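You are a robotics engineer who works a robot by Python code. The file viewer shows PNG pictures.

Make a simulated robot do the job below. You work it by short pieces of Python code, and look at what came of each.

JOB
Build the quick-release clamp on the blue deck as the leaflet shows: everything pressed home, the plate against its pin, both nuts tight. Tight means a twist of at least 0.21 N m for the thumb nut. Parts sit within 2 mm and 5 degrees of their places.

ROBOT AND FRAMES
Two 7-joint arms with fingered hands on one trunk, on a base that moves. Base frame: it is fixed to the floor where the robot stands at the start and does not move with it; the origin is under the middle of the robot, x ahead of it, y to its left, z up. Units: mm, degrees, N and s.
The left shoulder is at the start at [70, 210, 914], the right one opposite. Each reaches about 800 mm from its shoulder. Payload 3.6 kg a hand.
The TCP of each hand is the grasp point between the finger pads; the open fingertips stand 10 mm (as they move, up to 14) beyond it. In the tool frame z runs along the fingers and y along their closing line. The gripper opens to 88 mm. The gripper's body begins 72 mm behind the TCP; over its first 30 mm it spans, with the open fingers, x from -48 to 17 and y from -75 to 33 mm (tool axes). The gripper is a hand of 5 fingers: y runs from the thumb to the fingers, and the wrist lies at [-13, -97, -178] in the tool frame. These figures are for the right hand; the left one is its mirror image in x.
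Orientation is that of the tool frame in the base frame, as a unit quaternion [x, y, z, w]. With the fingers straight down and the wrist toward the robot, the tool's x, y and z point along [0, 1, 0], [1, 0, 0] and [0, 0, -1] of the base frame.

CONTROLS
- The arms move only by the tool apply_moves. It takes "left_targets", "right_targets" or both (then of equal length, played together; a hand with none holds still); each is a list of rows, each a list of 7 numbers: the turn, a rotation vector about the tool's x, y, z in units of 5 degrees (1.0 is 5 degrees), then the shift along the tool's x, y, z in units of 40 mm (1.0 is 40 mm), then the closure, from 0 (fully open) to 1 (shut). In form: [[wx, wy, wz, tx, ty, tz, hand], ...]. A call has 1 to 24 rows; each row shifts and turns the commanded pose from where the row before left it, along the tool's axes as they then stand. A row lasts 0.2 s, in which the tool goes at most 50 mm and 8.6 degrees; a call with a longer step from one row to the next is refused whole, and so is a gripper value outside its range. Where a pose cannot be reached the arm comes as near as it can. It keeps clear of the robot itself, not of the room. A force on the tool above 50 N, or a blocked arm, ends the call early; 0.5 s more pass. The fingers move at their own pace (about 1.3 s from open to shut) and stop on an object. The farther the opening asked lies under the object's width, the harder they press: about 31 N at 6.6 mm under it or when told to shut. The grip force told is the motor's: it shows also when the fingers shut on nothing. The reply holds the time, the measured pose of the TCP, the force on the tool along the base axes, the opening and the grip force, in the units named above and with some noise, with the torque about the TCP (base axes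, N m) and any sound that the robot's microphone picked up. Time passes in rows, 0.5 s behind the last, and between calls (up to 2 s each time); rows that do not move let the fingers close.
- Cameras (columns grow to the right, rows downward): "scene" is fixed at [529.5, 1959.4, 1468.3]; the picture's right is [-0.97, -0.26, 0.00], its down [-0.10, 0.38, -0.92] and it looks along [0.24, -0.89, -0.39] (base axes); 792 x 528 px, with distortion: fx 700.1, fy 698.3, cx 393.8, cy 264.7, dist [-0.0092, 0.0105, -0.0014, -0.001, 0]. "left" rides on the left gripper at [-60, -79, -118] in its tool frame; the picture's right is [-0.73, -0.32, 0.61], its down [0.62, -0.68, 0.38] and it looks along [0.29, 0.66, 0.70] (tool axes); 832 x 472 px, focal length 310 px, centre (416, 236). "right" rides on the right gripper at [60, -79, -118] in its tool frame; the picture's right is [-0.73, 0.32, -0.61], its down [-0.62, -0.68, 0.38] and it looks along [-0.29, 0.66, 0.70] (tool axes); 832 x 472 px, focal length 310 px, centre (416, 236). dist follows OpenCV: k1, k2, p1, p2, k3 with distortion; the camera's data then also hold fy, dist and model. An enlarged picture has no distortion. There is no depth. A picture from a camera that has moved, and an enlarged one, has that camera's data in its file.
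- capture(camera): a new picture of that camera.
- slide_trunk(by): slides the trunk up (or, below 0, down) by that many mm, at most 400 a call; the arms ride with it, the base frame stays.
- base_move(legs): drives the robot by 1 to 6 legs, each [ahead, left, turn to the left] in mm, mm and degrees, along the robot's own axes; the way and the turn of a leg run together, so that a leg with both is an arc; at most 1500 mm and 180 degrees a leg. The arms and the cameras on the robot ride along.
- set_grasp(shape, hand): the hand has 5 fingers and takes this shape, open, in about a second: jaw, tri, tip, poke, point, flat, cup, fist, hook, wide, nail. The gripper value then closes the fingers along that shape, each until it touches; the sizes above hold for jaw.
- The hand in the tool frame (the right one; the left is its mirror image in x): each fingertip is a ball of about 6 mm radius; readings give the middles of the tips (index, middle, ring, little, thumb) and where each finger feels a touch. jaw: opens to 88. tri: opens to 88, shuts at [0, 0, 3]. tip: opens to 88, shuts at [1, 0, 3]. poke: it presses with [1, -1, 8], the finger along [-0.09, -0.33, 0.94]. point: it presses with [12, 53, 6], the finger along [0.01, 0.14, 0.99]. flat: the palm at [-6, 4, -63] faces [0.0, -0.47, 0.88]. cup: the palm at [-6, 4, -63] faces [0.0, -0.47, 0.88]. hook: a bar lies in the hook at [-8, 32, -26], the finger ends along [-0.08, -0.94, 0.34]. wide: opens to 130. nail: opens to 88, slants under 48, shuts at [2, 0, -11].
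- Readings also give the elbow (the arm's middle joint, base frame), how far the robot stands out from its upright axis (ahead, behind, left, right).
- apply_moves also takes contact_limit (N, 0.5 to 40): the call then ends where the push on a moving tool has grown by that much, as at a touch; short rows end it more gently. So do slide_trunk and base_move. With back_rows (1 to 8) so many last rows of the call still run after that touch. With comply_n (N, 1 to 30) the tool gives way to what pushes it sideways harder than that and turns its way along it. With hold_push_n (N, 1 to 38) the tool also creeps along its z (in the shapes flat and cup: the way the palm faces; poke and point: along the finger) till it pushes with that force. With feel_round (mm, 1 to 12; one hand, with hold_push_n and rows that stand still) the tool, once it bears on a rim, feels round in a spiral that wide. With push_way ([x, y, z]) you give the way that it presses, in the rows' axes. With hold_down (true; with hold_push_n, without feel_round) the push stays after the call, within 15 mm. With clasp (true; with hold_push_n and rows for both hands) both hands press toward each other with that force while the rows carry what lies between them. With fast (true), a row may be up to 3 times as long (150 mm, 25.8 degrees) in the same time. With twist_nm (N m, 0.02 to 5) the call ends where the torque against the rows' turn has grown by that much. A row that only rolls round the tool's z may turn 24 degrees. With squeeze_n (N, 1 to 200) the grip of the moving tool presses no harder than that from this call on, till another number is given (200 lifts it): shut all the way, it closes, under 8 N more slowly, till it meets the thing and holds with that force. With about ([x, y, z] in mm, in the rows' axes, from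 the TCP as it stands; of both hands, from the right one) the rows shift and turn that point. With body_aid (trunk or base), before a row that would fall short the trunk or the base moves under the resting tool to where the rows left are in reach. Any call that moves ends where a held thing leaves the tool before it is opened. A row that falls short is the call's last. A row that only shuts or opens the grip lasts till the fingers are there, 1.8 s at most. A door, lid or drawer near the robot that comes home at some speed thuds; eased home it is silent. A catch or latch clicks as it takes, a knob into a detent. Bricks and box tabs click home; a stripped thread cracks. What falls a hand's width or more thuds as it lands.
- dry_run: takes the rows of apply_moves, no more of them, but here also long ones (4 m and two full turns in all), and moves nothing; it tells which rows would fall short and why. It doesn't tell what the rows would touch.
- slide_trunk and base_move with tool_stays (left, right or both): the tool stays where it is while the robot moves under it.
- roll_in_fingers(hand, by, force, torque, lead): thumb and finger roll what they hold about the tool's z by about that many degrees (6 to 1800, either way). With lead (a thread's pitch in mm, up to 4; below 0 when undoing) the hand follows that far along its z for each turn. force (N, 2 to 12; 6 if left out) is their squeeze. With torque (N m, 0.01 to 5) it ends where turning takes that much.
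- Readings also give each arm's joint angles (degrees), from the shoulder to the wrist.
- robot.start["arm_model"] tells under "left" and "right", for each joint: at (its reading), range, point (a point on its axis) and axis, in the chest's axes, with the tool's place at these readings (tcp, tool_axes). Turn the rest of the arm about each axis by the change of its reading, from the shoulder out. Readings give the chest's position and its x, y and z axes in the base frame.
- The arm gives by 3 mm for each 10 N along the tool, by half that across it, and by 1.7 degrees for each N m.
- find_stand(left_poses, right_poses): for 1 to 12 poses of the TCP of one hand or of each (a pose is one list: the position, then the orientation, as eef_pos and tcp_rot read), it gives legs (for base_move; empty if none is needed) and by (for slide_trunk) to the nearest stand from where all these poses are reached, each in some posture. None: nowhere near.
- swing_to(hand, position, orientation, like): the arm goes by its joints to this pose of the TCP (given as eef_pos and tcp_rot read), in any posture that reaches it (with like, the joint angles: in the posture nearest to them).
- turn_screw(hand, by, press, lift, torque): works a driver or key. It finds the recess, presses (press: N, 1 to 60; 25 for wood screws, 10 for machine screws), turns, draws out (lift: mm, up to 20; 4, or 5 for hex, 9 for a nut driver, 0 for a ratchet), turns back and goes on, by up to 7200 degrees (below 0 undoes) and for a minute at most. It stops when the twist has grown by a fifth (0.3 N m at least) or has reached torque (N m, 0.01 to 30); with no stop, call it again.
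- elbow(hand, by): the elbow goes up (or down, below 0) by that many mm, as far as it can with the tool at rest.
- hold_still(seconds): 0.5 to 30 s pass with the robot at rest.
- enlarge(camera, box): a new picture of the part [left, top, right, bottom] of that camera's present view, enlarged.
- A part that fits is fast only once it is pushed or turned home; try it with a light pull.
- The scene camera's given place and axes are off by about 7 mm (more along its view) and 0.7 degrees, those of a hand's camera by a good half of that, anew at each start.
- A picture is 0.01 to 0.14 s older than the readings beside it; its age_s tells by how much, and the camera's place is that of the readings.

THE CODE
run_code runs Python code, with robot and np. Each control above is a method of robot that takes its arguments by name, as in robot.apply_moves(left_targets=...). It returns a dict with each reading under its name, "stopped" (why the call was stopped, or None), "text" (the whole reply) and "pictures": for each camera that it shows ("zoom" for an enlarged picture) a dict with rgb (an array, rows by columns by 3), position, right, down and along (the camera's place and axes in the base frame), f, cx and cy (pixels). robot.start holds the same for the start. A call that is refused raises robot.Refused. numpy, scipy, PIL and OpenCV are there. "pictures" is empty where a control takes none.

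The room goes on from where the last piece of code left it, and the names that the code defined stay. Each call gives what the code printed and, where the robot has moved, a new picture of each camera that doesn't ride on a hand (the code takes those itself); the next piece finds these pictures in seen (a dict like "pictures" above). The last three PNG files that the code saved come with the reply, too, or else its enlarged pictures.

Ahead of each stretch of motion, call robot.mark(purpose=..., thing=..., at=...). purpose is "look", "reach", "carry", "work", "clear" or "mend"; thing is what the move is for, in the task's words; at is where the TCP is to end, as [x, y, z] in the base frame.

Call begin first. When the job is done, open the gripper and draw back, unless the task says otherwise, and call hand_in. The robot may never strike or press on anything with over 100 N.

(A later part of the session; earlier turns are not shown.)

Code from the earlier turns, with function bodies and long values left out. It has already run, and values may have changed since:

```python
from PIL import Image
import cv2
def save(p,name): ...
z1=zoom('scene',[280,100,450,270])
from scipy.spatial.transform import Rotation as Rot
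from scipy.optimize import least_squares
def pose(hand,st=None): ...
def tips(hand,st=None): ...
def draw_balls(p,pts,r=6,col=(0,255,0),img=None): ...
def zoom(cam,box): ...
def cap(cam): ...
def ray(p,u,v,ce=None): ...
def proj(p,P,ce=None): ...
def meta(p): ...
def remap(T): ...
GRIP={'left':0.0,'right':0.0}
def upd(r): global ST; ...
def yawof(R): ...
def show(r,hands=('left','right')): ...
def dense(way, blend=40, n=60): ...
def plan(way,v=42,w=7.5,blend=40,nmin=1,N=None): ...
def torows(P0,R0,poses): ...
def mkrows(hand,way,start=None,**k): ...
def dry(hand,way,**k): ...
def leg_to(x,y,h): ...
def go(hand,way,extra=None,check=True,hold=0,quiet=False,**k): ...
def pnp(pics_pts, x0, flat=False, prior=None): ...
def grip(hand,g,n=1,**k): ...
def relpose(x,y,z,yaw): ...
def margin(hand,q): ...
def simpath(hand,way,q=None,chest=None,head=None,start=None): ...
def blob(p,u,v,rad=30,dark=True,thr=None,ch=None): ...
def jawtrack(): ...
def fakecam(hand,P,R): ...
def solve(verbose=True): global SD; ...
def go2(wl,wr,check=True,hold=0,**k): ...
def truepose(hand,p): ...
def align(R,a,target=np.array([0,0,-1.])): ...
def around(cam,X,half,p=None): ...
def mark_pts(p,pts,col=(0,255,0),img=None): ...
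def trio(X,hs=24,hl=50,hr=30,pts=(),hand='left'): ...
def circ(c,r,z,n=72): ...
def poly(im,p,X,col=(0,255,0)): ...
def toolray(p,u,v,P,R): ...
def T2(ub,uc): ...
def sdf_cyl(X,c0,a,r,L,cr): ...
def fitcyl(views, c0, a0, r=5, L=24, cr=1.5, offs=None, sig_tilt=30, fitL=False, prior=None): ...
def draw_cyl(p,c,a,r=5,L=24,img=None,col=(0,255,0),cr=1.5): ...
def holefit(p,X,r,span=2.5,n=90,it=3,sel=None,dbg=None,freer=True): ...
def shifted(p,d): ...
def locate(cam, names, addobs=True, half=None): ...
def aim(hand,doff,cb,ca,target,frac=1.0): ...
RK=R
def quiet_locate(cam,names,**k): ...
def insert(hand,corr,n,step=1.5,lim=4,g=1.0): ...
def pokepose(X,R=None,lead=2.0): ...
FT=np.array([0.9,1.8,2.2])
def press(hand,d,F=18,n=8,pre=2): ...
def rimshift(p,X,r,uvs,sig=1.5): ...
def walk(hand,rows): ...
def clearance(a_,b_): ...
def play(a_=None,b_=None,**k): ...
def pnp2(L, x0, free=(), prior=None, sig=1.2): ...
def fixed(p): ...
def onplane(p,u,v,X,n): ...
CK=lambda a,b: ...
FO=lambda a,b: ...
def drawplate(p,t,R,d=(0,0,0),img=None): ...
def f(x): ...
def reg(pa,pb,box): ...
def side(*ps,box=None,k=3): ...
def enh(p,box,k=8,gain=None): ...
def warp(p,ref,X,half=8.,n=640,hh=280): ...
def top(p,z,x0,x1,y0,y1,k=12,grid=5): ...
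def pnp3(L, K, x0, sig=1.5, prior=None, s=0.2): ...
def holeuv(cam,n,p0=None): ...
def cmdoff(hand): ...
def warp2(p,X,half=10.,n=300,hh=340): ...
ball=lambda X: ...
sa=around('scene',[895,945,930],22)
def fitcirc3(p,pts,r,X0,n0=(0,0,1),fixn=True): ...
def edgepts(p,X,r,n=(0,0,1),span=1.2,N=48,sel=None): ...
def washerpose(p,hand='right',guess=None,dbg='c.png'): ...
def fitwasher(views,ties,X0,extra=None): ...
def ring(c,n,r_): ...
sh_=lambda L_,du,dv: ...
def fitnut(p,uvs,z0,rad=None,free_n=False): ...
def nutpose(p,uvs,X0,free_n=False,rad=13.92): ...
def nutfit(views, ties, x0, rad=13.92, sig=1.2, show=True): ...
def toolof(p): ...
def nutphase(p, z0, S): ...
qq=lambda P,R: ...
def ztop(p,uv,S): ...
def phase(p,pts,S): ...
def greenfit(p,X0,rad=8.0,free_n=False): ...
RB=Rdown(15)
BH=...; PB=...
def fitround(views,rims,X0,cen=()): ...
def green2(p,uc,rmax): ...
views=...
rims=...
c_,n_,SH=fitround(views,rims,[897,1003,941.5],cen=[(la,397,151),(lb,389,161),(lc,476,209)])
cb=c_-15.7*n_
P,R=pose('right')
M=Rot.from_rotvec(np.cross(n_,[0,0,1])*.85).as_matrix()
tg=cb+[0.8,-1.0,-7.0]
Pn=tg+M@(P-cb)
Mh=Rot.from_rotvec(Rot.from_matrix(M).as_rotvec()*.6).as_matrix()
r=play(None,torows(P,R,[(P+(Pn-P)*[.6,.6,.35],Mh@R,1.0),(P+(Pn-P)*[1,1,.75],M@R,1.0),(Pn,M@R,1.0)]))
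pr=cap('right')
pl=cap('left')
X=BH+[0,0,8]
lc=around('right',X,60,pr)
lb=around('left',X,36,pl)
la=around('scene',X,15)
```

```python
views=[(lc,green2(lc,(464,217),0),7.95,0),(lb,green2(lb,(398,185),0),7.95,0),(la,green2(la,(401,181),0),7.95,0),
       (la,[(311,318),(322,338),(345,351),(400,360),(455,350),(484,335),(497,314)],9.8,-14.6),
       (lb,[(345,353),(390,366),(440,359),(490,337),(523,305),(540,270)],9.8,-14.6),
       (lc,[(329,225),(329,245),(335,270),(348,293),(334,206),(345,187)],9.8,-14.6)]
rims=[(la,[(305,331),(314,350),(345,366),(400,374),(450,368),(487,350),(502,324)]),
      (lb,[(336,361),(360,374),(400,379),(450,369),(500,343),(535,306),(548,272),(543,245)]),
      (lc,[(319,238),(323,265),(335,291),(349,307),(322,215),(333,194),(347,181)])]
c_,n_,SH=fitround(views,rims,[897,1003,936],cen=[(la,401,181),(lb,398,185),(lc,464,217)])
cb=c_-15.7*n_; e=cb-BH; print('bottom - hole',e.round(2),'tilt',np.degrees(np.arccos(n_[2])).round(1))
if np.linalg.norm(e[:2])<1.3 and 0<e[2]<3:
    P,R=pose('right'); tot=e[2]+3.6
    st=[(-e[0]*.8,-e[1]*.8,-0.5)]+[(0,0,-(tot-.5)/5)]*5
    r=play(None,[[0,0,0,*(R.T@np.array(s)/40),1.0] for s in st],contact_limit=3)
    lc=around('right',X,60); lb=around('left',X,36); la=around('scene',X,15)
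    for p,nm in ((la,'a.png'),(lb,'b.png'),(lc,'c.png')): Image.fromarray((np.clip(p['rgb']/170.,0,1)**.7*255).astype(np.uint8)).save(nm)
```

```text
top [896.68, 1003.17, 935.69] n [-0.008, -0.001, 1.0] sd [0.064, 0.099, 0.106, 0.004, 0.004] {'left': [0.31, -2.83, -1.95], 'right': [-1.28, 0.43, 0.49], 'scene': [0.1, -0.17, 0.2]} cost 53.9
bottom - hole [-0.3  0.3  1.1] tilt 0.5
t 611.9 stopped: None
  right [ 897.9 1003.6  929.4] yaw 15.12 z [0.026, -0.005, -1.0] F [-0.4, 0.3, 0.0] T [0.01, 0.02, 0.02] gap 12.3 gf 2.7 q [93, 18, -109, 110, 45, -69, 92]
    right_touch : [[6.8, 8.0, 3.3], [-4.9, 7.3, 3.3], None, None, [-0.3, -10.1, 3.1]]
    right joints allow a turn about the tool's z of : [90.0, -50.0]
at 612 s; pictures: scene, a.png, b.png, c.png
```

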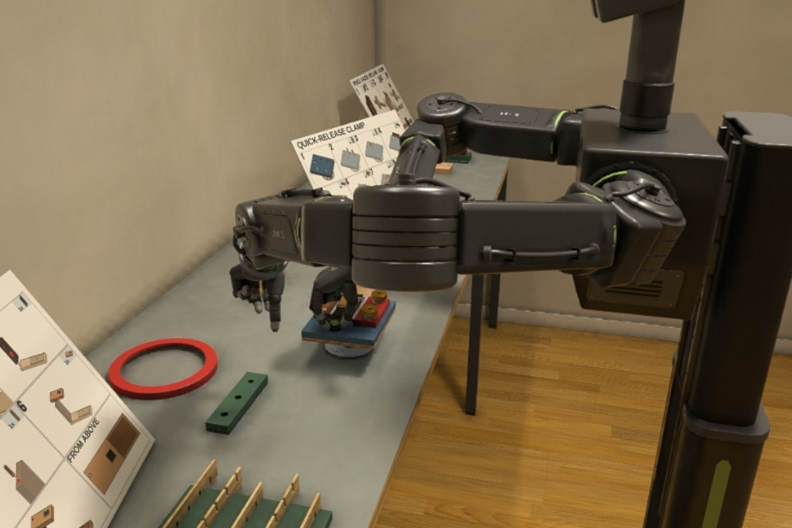

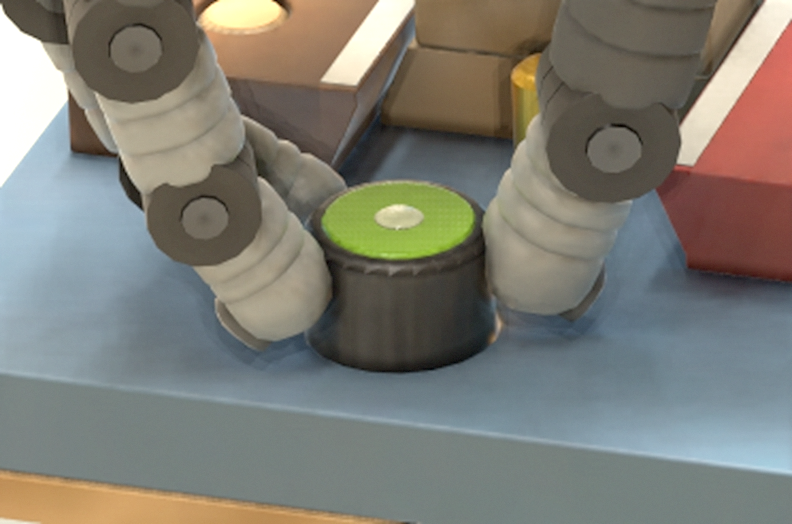

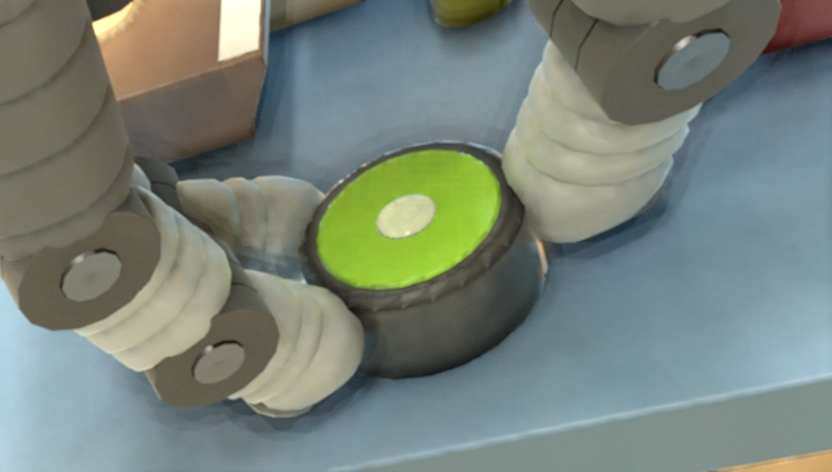

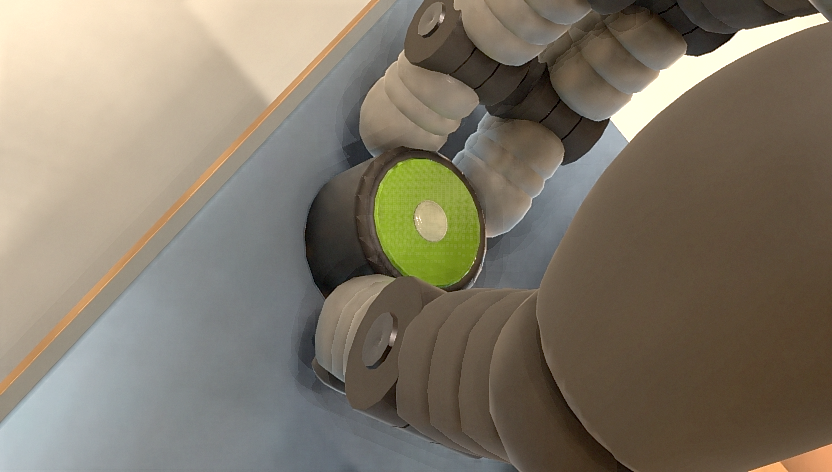

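```python
r=grip('right',0.68)
P,R=pose('right')
PK=pokepose(BH+[0,0,12+12],lead=0); print(PK)
robot.mark(purpose='reach',thing='bubble level',at=PK.round(1).tolist())
r=go('right',[(P+[0,0,15],R,0.68),(PK,RK,0.68)],v=10,w=6,blend=7)
r=upd(robot.set_grasp(shape='poke',hand='right')); GRIP['right']=0; print(r['right_fingertips'])
pl=cap('left'); X=BH+[0,0,16]
la=around('scene',X,17); lb=around('left',X,42,pl); lc=around('right',X,70)
T=tips('right')[:1]; print(T)
for p,nm in ((la,'a.png'),(lb,'b.png'),(lc,'c.png')): Image.fromarray(draw_balls(p,T,img=(np.clip(p['rgb']/200.,0,1)**.8*255).astype(np.uint8))).save(nm)
```

```text
t 613.4 stopped: None
  right [ 897.7 1003.8  929.3] yaw 15.12 z [0.026, -0.005, -1.0] F [-1.1, -0.8, 0.1] T [-0.01, 0.01, -0.02] gap 28.7 gf 0.1 q [93, 18, -109, 110, 45, -69, 92]
    left_mean force : [0.03, -0.02, 0.02]
    right_mean force : [0.08, -0.1, -0.12]
    right joints allow a turn about the tool's z of : [90.0, -50.0]
  tips [[8.1, 18.9, 3.9], [-6.8, 20.4, 3.8], [-20.2, -6.1, -47.3], [-29.7, -7.8, -52.4], [0.0, -20.4, 1.6]]
[ 895.  1001.2  950.3]
t 615.2 stopped: None
  right [ 895.7 1000.9  951.7] yaw 14.35 z [0.295, 0.172, -0.94] F [0.5, 0.6, 0.1] T [0.01, 0.01, -0.04] gap 28.9 gf 0.1 q [89, 24, -111, 121, 18, -73, 106]
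    right joints allow a turn about the tool's z of : [10.0, -230.0]
[[1.2, 2.8, 4.1], [-7.2, -3.4, -37.9], [-21.1, -6.4, -44.1], [-32.1, -6.8, -47.3], [11.1, 1.1, -32.1]]
[[ 899.1 1003.4  949. ]]
at 617 s; pictures: scene, a.png, b.png, c.png
```

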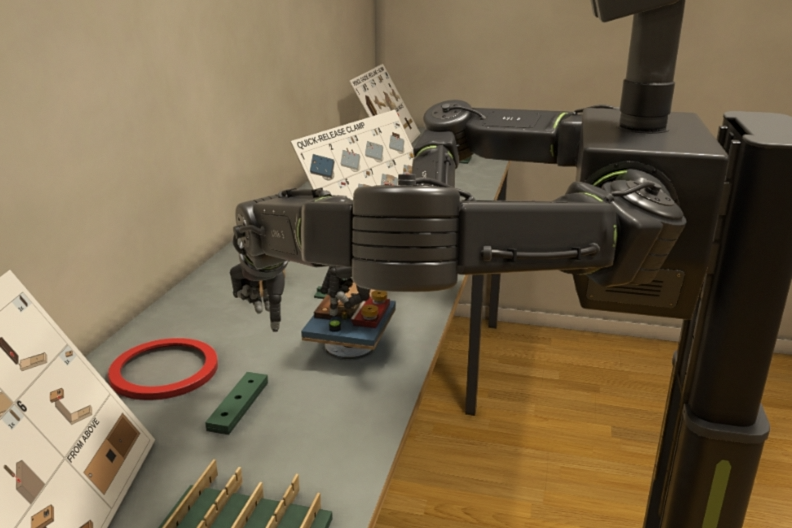

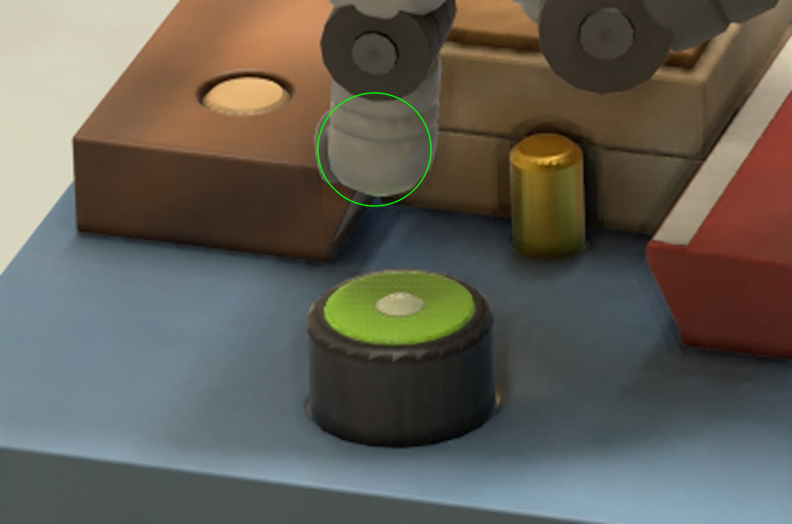

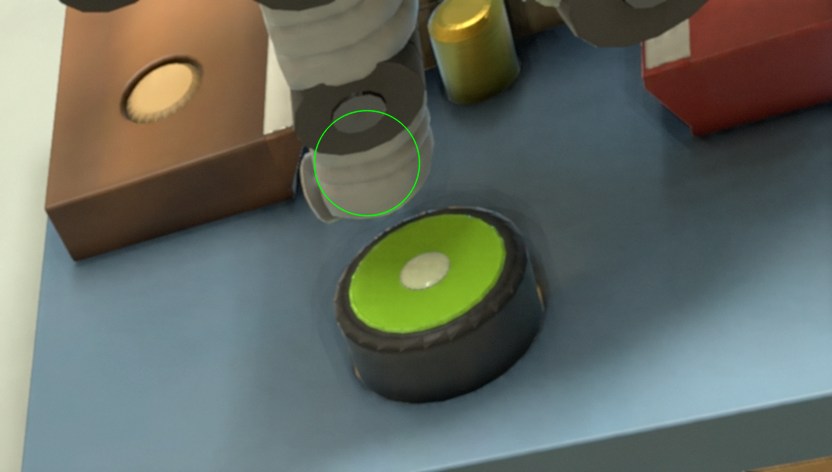

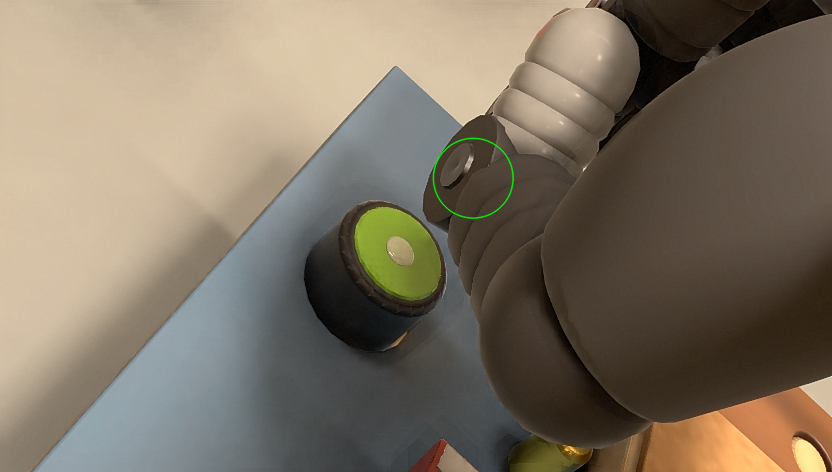

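```python
import inspect
print(pose('right')); print(tips('right')); print(RK, FT, BH)
```

```text
(array([ 895.7, 1000.9,  951.8]), array([[-0.3,  0.9,  0.3],
       [ 1. ,  0.2,  0.2],
       [ 0.1,  0.3, -0.9]]))
[[ 899.1 1003.4  949. ]
 [ 883.4  986.6  985.6]
 [ 882.7  971.5  989.2]
 [ 884.5  960.4  991.1]
 [ 884.2 1006.2  983.3]]
[[-0.3  0.9  0.3]
 [ 1.   0.2  0.2]
 [ 0.1  0.3 -0.9]] [0.9 1.8 2.2] [ 897.1 1002.9  918.9]
at 617 s; pictures: none, as the robot has not moved
```

```python
L=np.array([897.07,1002.89,930.3])
pl=around('left',L+[0,0,8],45); save(pl,'a.png')
ps=around('scene',L+[0,0,8],22); save(ps,'b.png')
pr=around('right',L+[0,0,8],70); save(pr,'c.png')
print(proj(pl,L),proj(ps,L),proj(pr,L))
r=upd(robot.hold_still(seconds=0.5)) if False else None
print(tips('right')[0])
```

```text
[429.3 276. ] [392.9 307.8] [385.7 263.2]
[ 899.1 1003.4  949. ]
at 617 s; pictures: a.png, b.png, c.png
```

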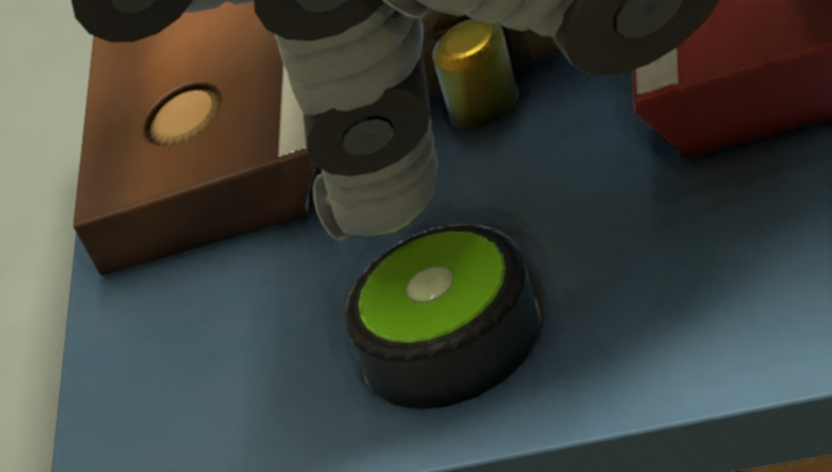

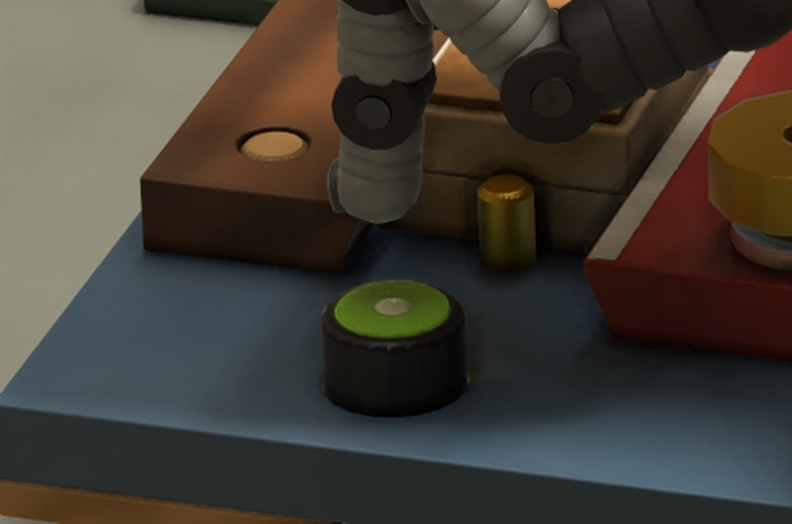

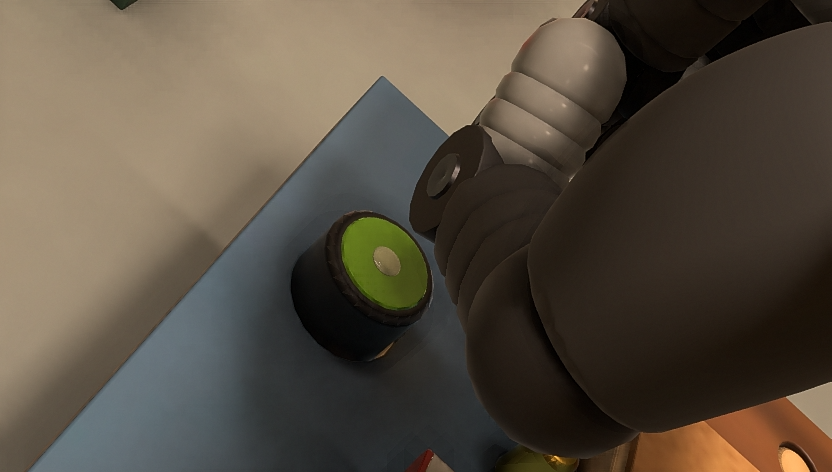

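```python
P,R=pose('right')
robot.mark(purpose='work',thing='bubble level',at=(P+[-1.5,-0.3,-17]).tolist())
r=press('right',(-1.5,-0.3,-12.3),F=20,n=10)
print(r['text'][:1500])
print(tips('right')[0])
ps=around('scene',L+[0,0,8],22); save(ps,'b.png')
pl=around('left',L+[0,0,8],45); save(pl,'a.png')
```

```text
t 620.7 stopped: None
  right [893.  999.5 934. ] yaw 14.30 z [0.302, 0.178, -0.937] F [0.9, -2.5, 19.4] T [0.04, -0.12, -0.02] gap 0.2 gf 0.1 q [86, 24, -112, 120, 14, -73, 107]
    left_mean force : [-0.05, 0.02, -0.06]
    right_mean force : [-0.16, -1.33, 16.8]
    right_touch : [[1.3, 2.9, 7.9], None, None, None, None]
    right joints allow a turn about the tool's z of : [10.0, -240.0]
    heard : snap
time_s: 620.7
left_eef_pos: [948.7, 1133.0, 1002.8]
left_tcp_rot: [0.94, 0.342, 0.002, 0.005]
left_force: [0.2, 0.1, 0.0]
left_mean force: [-0.05, 0.02, -0.06]
left_torque: [0.02, -0.02, 0.0]
left_finger_gap: 48.0
left_grasp_force: 0.0
left_shape: tri
left_fingertips: [[-6.8, 29.1, 2.7], [7.2, 29.7, 3.2], [21.3, -6.0, -45.8], [29.8, -7.1, -51.9], [-0.6, -31.4, 1.7]]
left_joint angles: [109.1, 50.2, -118.5, 101.5, 104.3, -37.1, -7.7]
left_elbow: [673.0, 1395.3, 1251.8]
right_eef_pos: [893.0, 999.5, 934.0]
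right_tcp_rot: [0.597, 0.782, 0.165, 0.067]
right_force: [0.9, -2.5, 19.4]
right_mean force: [-0.16, -1.33, 16.8]
right_torque: [0.04, -0.12, -0.02]
right_finger_gap: 0.2
right_grasp_force: 0.1
right_shape: poke
right_fingertips: [[2.1, -0.2, 2.8], [-8.1, -2.5, -39.4], [-21.0, -6.5, -46.1], [-30.7, -6.9, -52.2], [5.5, -3.4, -33.5]]
right_touch: [[1.3, 2.9, 7.9], -, -, -, -]
right_joint angles: [86.2, 24.1, -111.8, 120.1, 14.4, -73.1, 107.4]
right_elbow: [776.3, 658.2, 1163.7]
right joints allow a turn about the tool's z of: [10.0, -240.0]
trunk travel left (down, up): [-731.0, 209.0]
robot x, y, heading: [409.1, 956.4, 1.7]
stands out: [598.0, 267.0, 506.0, 377.0]
chest position: [409.3, 958.4, 1195.0]
chest axes: [[0.9995, 0.0306, -0.0013], [-0.0306, 0.9995, -0.0002], [0.0013, 0.0003, 1.0]]
heard: snap
[ 893.1 1002.   931.5]
at 621 s; pictures: scene, b.png, a.png
```

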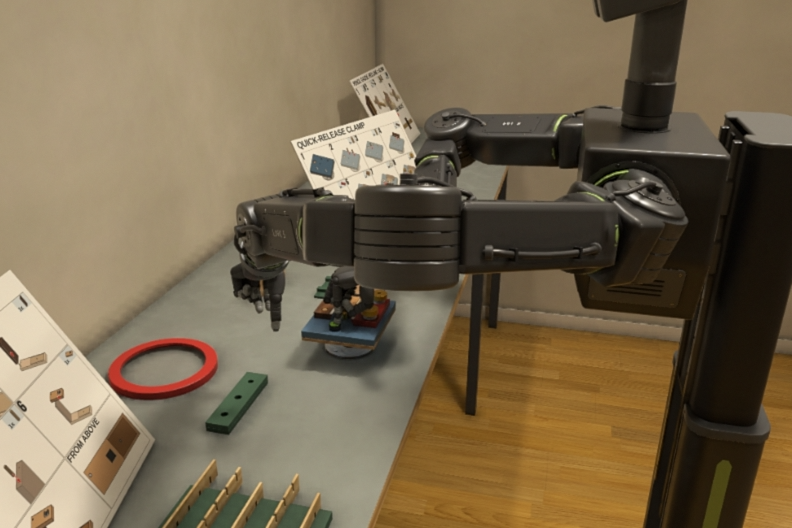

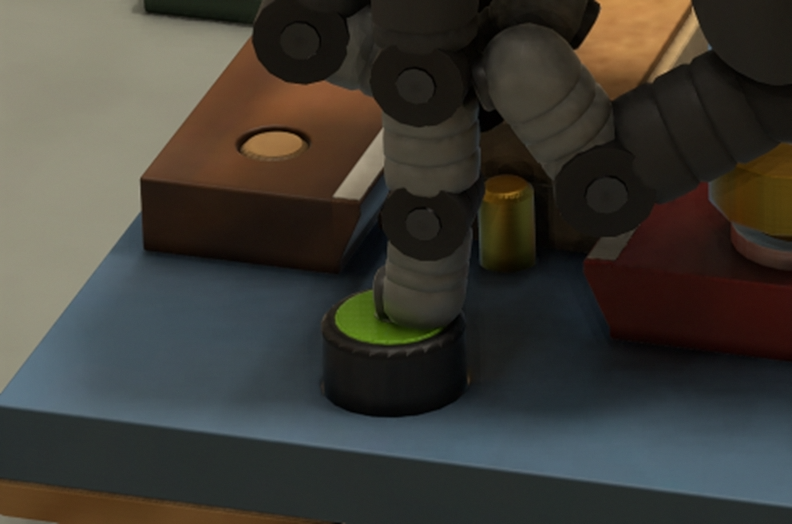

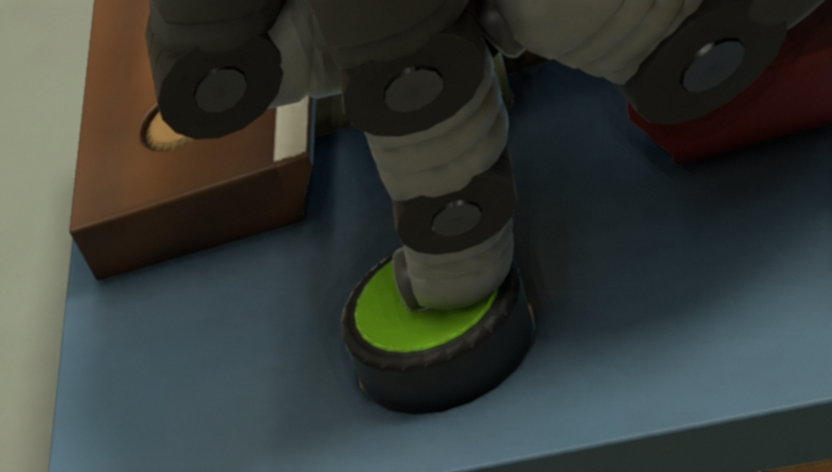

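```python
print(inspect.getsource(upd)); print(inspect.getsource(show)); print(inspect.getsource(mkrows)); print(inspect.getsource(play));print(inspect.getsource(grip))
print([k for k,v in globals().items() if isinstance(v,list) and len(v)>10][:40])
print(cmdoff('right'))
```

```text
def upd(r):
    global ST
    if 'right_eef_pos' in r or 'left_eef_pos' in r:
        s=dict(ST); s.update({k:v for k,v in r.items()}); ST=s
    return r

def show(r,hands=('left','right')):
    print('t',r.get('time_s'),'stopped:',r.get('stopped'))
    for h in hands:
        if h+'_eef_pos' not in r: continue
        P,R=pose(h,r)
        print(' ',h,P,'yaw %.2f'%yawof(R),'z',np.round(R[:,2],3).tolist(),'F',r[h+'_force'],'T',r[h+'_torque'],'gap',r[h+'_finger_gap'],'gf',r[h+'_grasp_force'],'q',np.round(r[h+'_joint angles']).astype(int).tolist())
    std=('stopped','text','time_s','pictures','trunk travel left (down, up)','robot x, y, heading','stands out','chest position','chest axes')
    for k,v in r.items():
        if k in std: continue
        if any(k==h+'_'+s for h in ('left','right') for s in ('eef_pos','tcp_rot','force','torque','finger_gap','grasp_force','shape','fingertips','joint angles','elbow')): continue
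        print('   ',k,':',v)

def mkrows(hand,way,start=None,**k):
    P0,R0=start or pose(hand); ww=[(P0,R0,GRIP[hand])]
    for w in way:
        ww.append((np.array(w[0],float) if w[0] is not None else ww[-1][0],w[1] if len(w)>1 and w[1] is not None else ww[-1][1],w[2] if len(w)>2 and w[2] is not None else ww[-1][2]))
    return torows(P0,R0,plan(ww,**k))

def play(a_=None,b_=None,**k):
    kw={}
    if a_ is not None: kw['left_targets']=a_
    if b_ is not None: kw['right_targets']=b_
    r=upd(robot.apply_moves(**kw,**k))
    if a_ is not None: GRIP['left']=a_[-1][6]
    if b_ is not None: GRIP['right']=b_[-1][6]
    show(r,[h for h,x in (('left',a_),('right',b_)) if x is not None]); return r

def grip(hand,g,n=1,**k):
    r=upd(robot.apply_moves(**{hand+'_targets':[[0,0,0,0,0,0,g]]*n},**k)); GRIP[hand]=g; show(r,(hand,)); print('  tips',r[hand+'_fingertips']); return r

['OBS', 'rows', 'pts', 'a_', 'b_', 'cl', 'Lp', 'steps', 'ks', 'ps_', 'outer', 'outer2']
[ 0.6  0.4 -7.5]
at 621 s; pictures: scene
```

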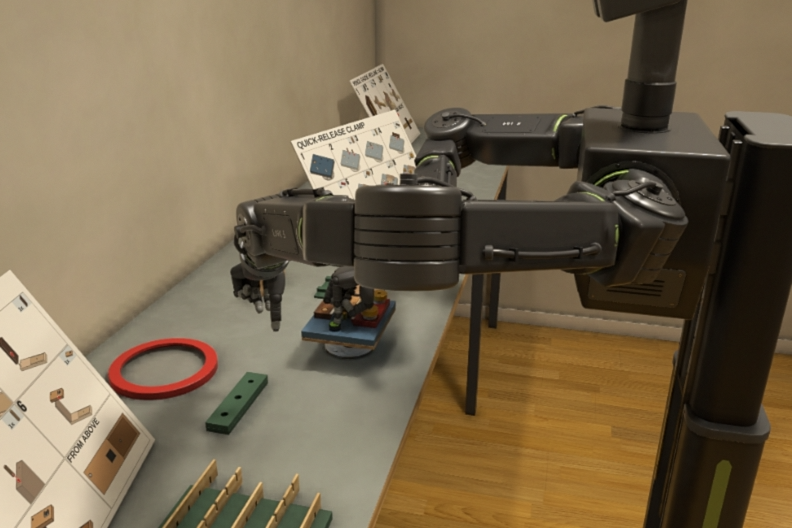

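```python
P,R=pose('right'); P0=P+cmdoff('right')
END=np.array([815.,880.,1060.])
robot.mark(purpose='clear',thing='bubble level',at=END.tolist())
way=[(P+[0,0,12],RK),(P+[0,0,60],RK),(END,RK)]
rows=mkrows('right',way,start=(P0,RK),v=22,blend=15)
print(len(rows)); print(np.round(rows,2))
d=robot.dry_run(right_targets=rows); print(d['text'][:600])
```

```text
12
[[ 0.  -0.  -0.   0.   0.1 -0.3  0. ]
 [ 0.   0.   0.   0.   0.2 -0.5  0. ]
 [ 0.   0.   0.   0.   0.2 -0.5  0. ]
 [ 0.   0.   0.  -0.1 -0.  -0.5  0. ]
 [ 0.   0.   0.  -0.3 -0.2 -0.4  0. ]
 [ 0.   0.   0.  -0.3 -0.3 -0.3  0. ]
 [ 0.   0.   0.  -0.3 -0.3 -0.3  0. ]
 [ 0.   0.   0.  -0.3 -0.3 -0.3  0. ]
 [ 0.   0.   0.  -0.3 -0.3 -0.3  0. ]
 [ 0.   0.   0.  -0.3 -0.3 -0.3  0. ]
 [ 0.   0.   0.  -0.2 -0.2 -0.3  0. ]
 [ 0.   0.   0.  -0.1 -0.1 -0.1  0. ]]
right hand would fall short: row 9, 10, 11, 12 (row 9: joint 4 at its end (1 is at the shoulder); short by 7.0 mm and 0.0 degrees; the last pose is in reach with the trunk moved by -150.0 mm; with body_aid the robot looks for a place from which the rows are in reach)
right fingertips at the last pose, as now bent (base frame): [[814.0, 882.0, 1057.0], [802.0, 865.0, 1095.0], [801.0, 850.0, 1099.0], [801.0, 839.0, 1104.0], [800.0, 878.0, 1091.0]]
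at 621 s; pictures: scene
```

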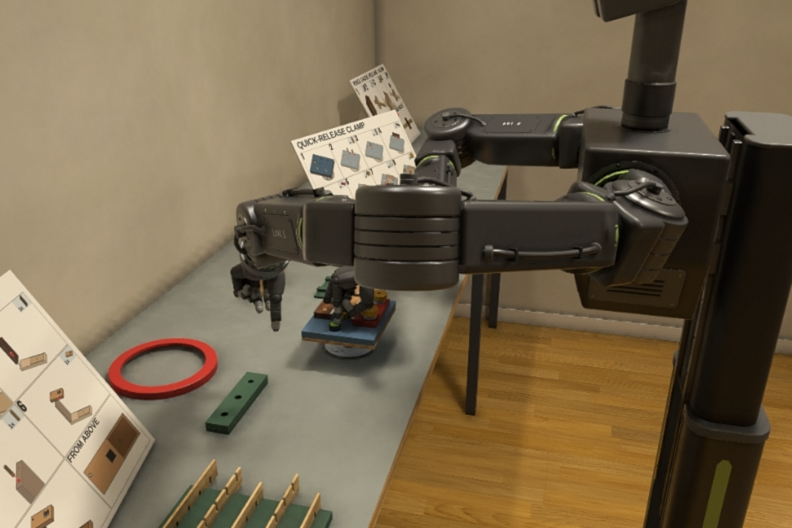

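```python
for END in ([880.,880,1050],[890.,870,1050],[870,900,1060.],[900,860,1060.]):
    END=np.array(END)
    way=[(P+[0,0,12],RK),(P+[0,0,60],RK),(END,RK)]
    rows=mkrows('right',way,start=(P0,RK),v=22,blend=15)
    d=robot.dry_run(right_targets=rows); print(END,len(rows),d['text'][:250])
```

```text
[ 880.  880. 1050.] 11 every row is in reach
right fingertips at the last pose, as now bent (base frame): [[880.0, 882.0, 1047.0], [867.0, 865.0, 1085.0], [866.0, 851.0, 1089.0], [866.0, 840.0, 1094.0], [865.0, 878.0, 1081.0]]
[ 890.  870. 1050.] 11 every row is in reach
right fingertips at the last pose, as now bent (base frame): [[890.0, 872.0, 1047.0], [877.0, 855.0, 1085.0], [876.0, 841.0, 1089.0], [876.0, 830.0, 1093.0], [875.0, 868.0, 1081.0]]
[ 870.  900. 1060.] 10 every row is in reach
right fingertips at the last pose, as now bent (base frame): [[870.0, 902.0, 1057.0], [857.0, 885.0, 1095.0], [856.0, 870.0, 1099.0], [856.0, 860.0, 1104.0], [855.0, 898.0, 1091.0]]
[ 900.  860. 1060.] 12 every row is in reach
right fingertips at the last pose, as now bent (base frame): [[900.0, 862.0, 1057.0], [887.0, 845.0, 1095.0], [886.0, 830.0, 1099.0], [886.0, 820.0, 1104.0], [885.0, 858.0, 1091.0]]
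at 621 s; pictures: scene
```

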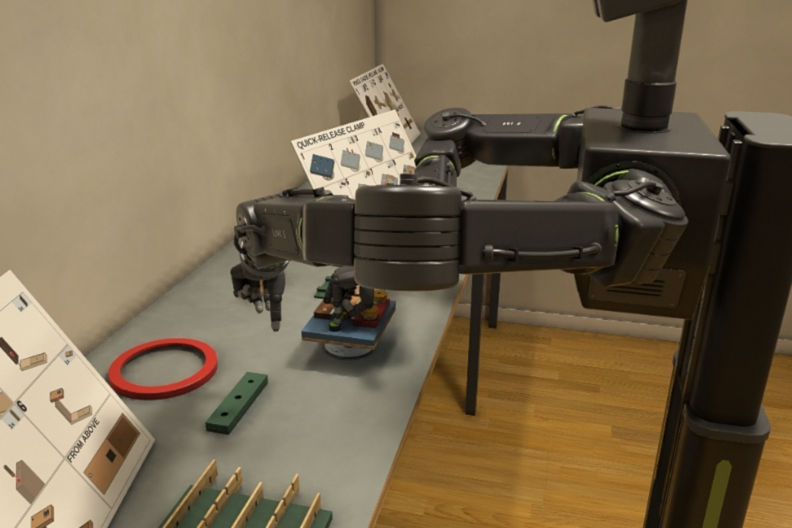

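```python
END=np.array([880.,880,1050])
robot.mark(purpose='clear',thing='bubble level',at=END.tolist())
r=go('right',[(P+[0,0,12],RK),(P+[0,0,60],RK),(END,RK)],start=(P0,RK),v=22,blend=15)
sp=around('scene',[895,945,930],22); save(sp,'a.png')
pl=around('left',[885,950,930],70); save(pl,'b.png')
pr=around('right',[885,945,930],110); save(pr,'c.png')
for nm,b in (('plate',(380,130,430,185)),('pin',(320,300,390,340)),('fence',(170,300,220,340))):
    print(nm,np.array(reg(sa,sp,b))*.148)
```

```text
t 623.4 stopped: None
  right [ 878.5  879.3 1050.9] yaw 14.40 z [0.295, 0.176, -0.939] F [0.1, -0.6, -0.9] T [-0.05, 0.03, 0.01] gap 0.2 gf 0.1 q [104, 53, -107, 140, 33, -66, 92]
    right joints allow a turn about the tool's z of : [110.0, -50.0]
plate [-0.4 -0. ]
pin [0. 0.]
fence [-0.  0.]
at 623 s; pictures: scene, a.png, b.png, c.png
```

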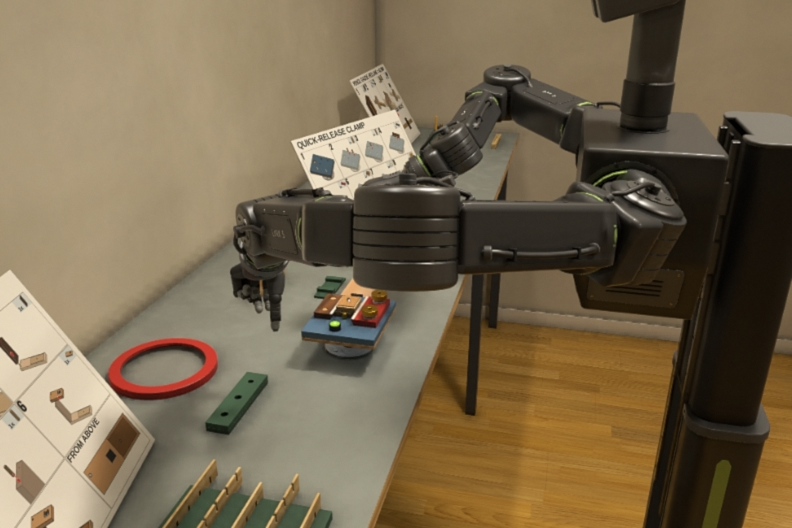

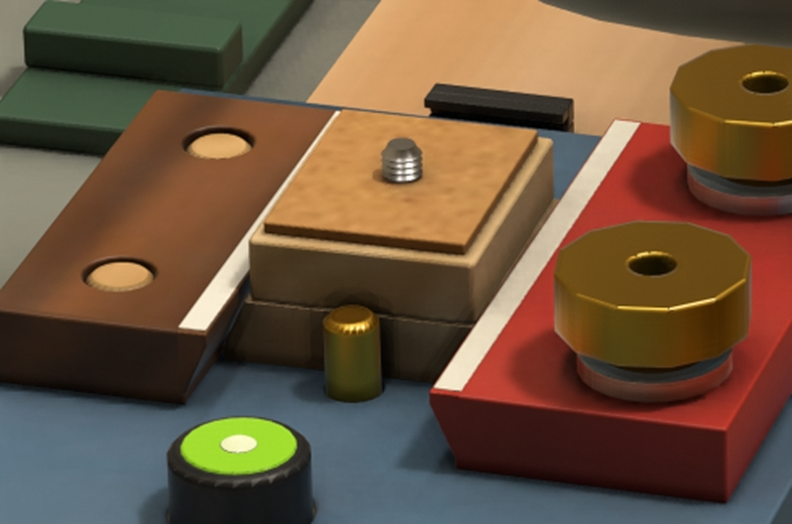

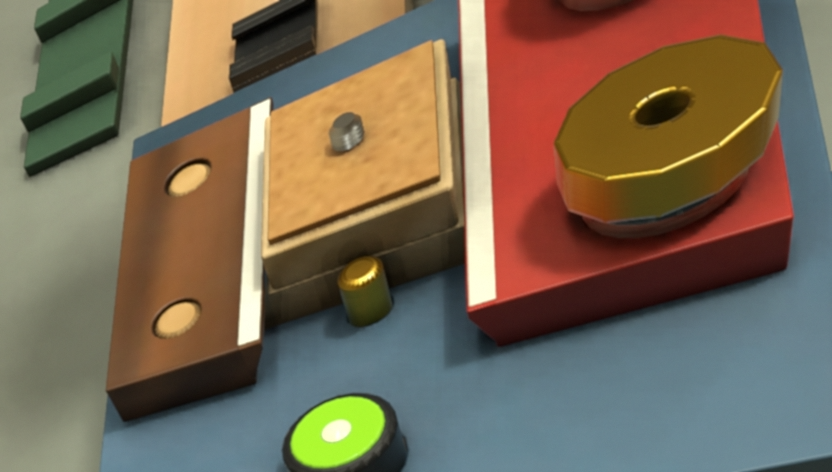

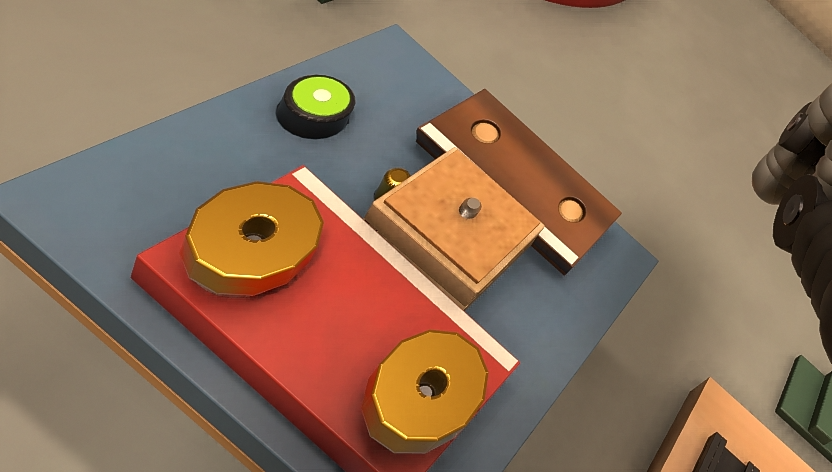

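```python
import os,glob
print(os.getcwd()); print([(f,os.path.getsize(f)) for f in sorted(glob.glob('*.png'))])
pL=cap('left'); pR=cap('right'); save(pL,'a.png'); save(pR,'b.png')
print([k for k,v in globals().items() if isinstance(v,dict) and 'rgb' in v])
```

```text
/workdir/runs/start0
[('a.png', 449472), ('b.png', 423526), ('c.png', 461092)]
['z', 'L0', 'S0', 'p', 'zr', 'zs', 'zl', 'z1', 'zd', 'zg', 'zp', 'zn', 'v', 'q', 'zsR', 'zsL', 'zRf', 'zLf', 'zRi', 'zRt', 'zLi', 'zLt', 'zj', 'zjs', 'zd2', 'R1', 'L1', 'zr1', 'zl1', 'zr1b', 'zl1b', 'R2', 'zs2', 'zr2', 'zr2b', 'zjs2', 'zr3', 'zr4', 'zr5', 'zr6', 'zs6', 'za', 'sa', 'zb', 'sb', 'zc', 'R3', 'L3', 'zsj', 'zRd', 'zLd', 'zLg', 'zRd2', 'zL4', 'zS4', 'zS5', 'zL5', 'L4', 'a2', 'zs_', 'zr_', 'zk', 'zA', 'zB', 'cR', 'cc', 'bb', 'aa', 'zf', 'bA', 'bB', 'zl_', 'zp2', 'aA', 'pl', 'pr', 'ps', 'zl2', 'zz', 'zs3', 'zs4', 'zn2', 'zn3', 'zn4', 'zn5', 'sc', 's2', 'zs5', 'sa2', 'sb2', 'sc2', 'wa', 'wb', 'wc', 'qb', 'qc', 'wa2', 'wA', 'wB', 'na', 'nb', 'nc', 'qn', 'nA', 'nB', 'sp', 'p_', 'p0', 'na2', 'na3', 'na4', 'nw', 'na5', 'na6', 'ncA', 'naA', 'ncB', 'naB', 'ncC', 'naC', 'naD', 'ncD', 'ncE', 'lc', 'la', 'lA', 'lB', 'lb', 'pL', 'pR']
at 623 s; pictures: a.png, b.png
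```

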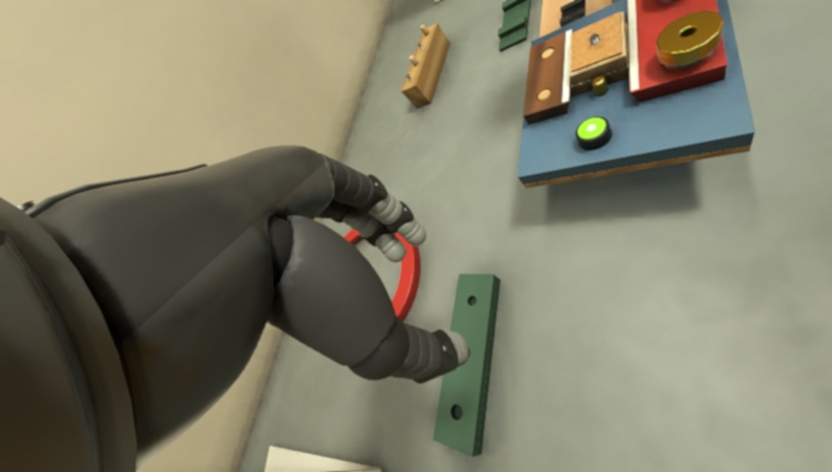

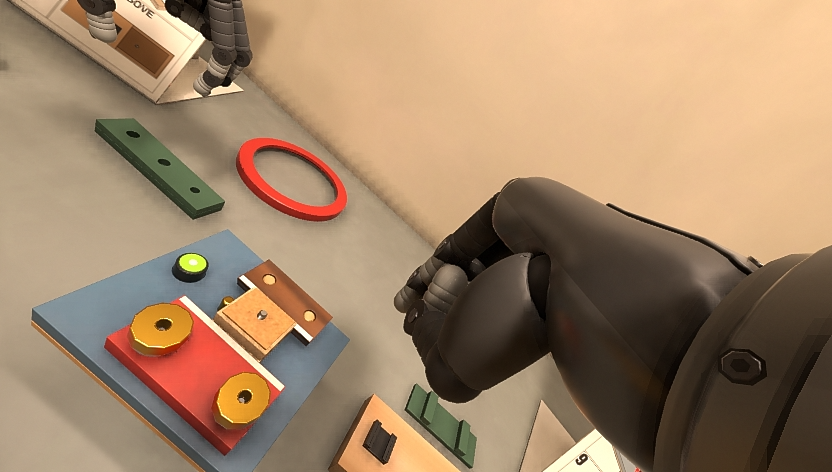

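```python
names=['z','L0','S0','zr','zs','zl','z1','zd','zg','zp','zn','zsR','zsL','zRf','zLf','zRi','zRt','zLi','zLt','zl1','zl1b','zr1','zr1b','zLg']
from PIL import ImageDraw
W=Image.new('RGB',(6*260,4*170))
for i,n in enumerate(names):
    im=Image.fromarray(globals()[n]['rgb']).resize((260,170)); ImageDraw.Draw(im).text((3,3),n,fill=(255,0,0)); W.paste(im,((i%6)*260,(i//6)*170))
W.save('a.png')
zz_=zoom('scene',[285,100,425,195]); save(zz_,'b.png')
```

```text
at 623 s; pictures: a.png, b.png
```

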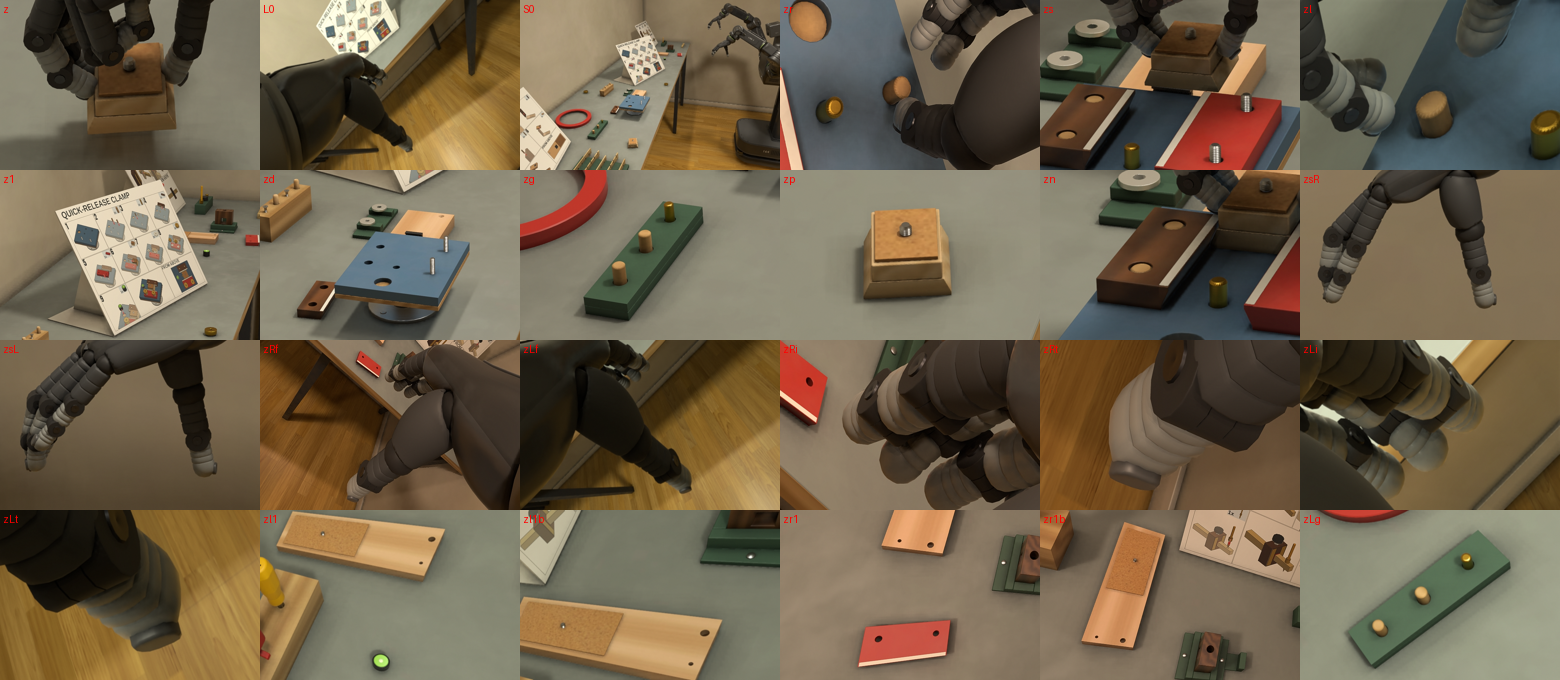

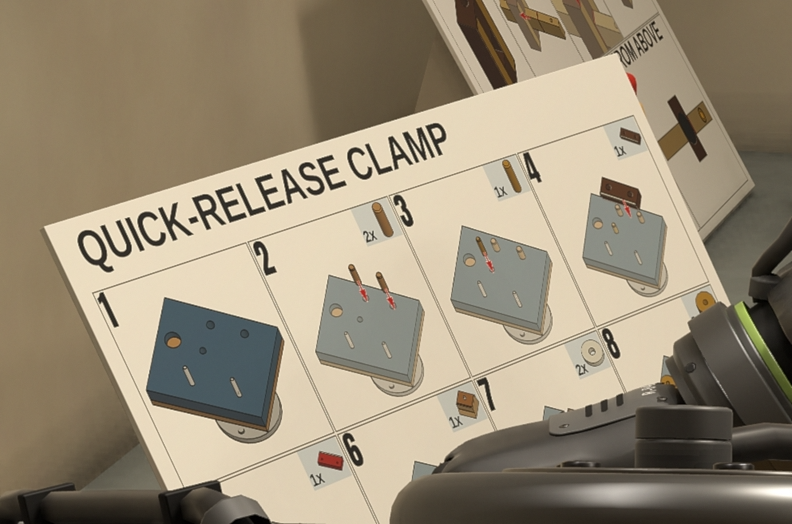

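```python
im=Image.fromarray(z1['rgb']).crop((280,200,660,528)).resize((1140,984),Image.LANCZOS); im.save('a.png')
zl9=around('left',[897,1003,925],30); save(zl9,'b.png')
zs9=around('scene',[897,1003,925],12); save(zs9,'c.png')
zr9=around('right',[897,1003,925],30)
```

```text
at 623 s; pictures: a.png, b.png, c.png
```

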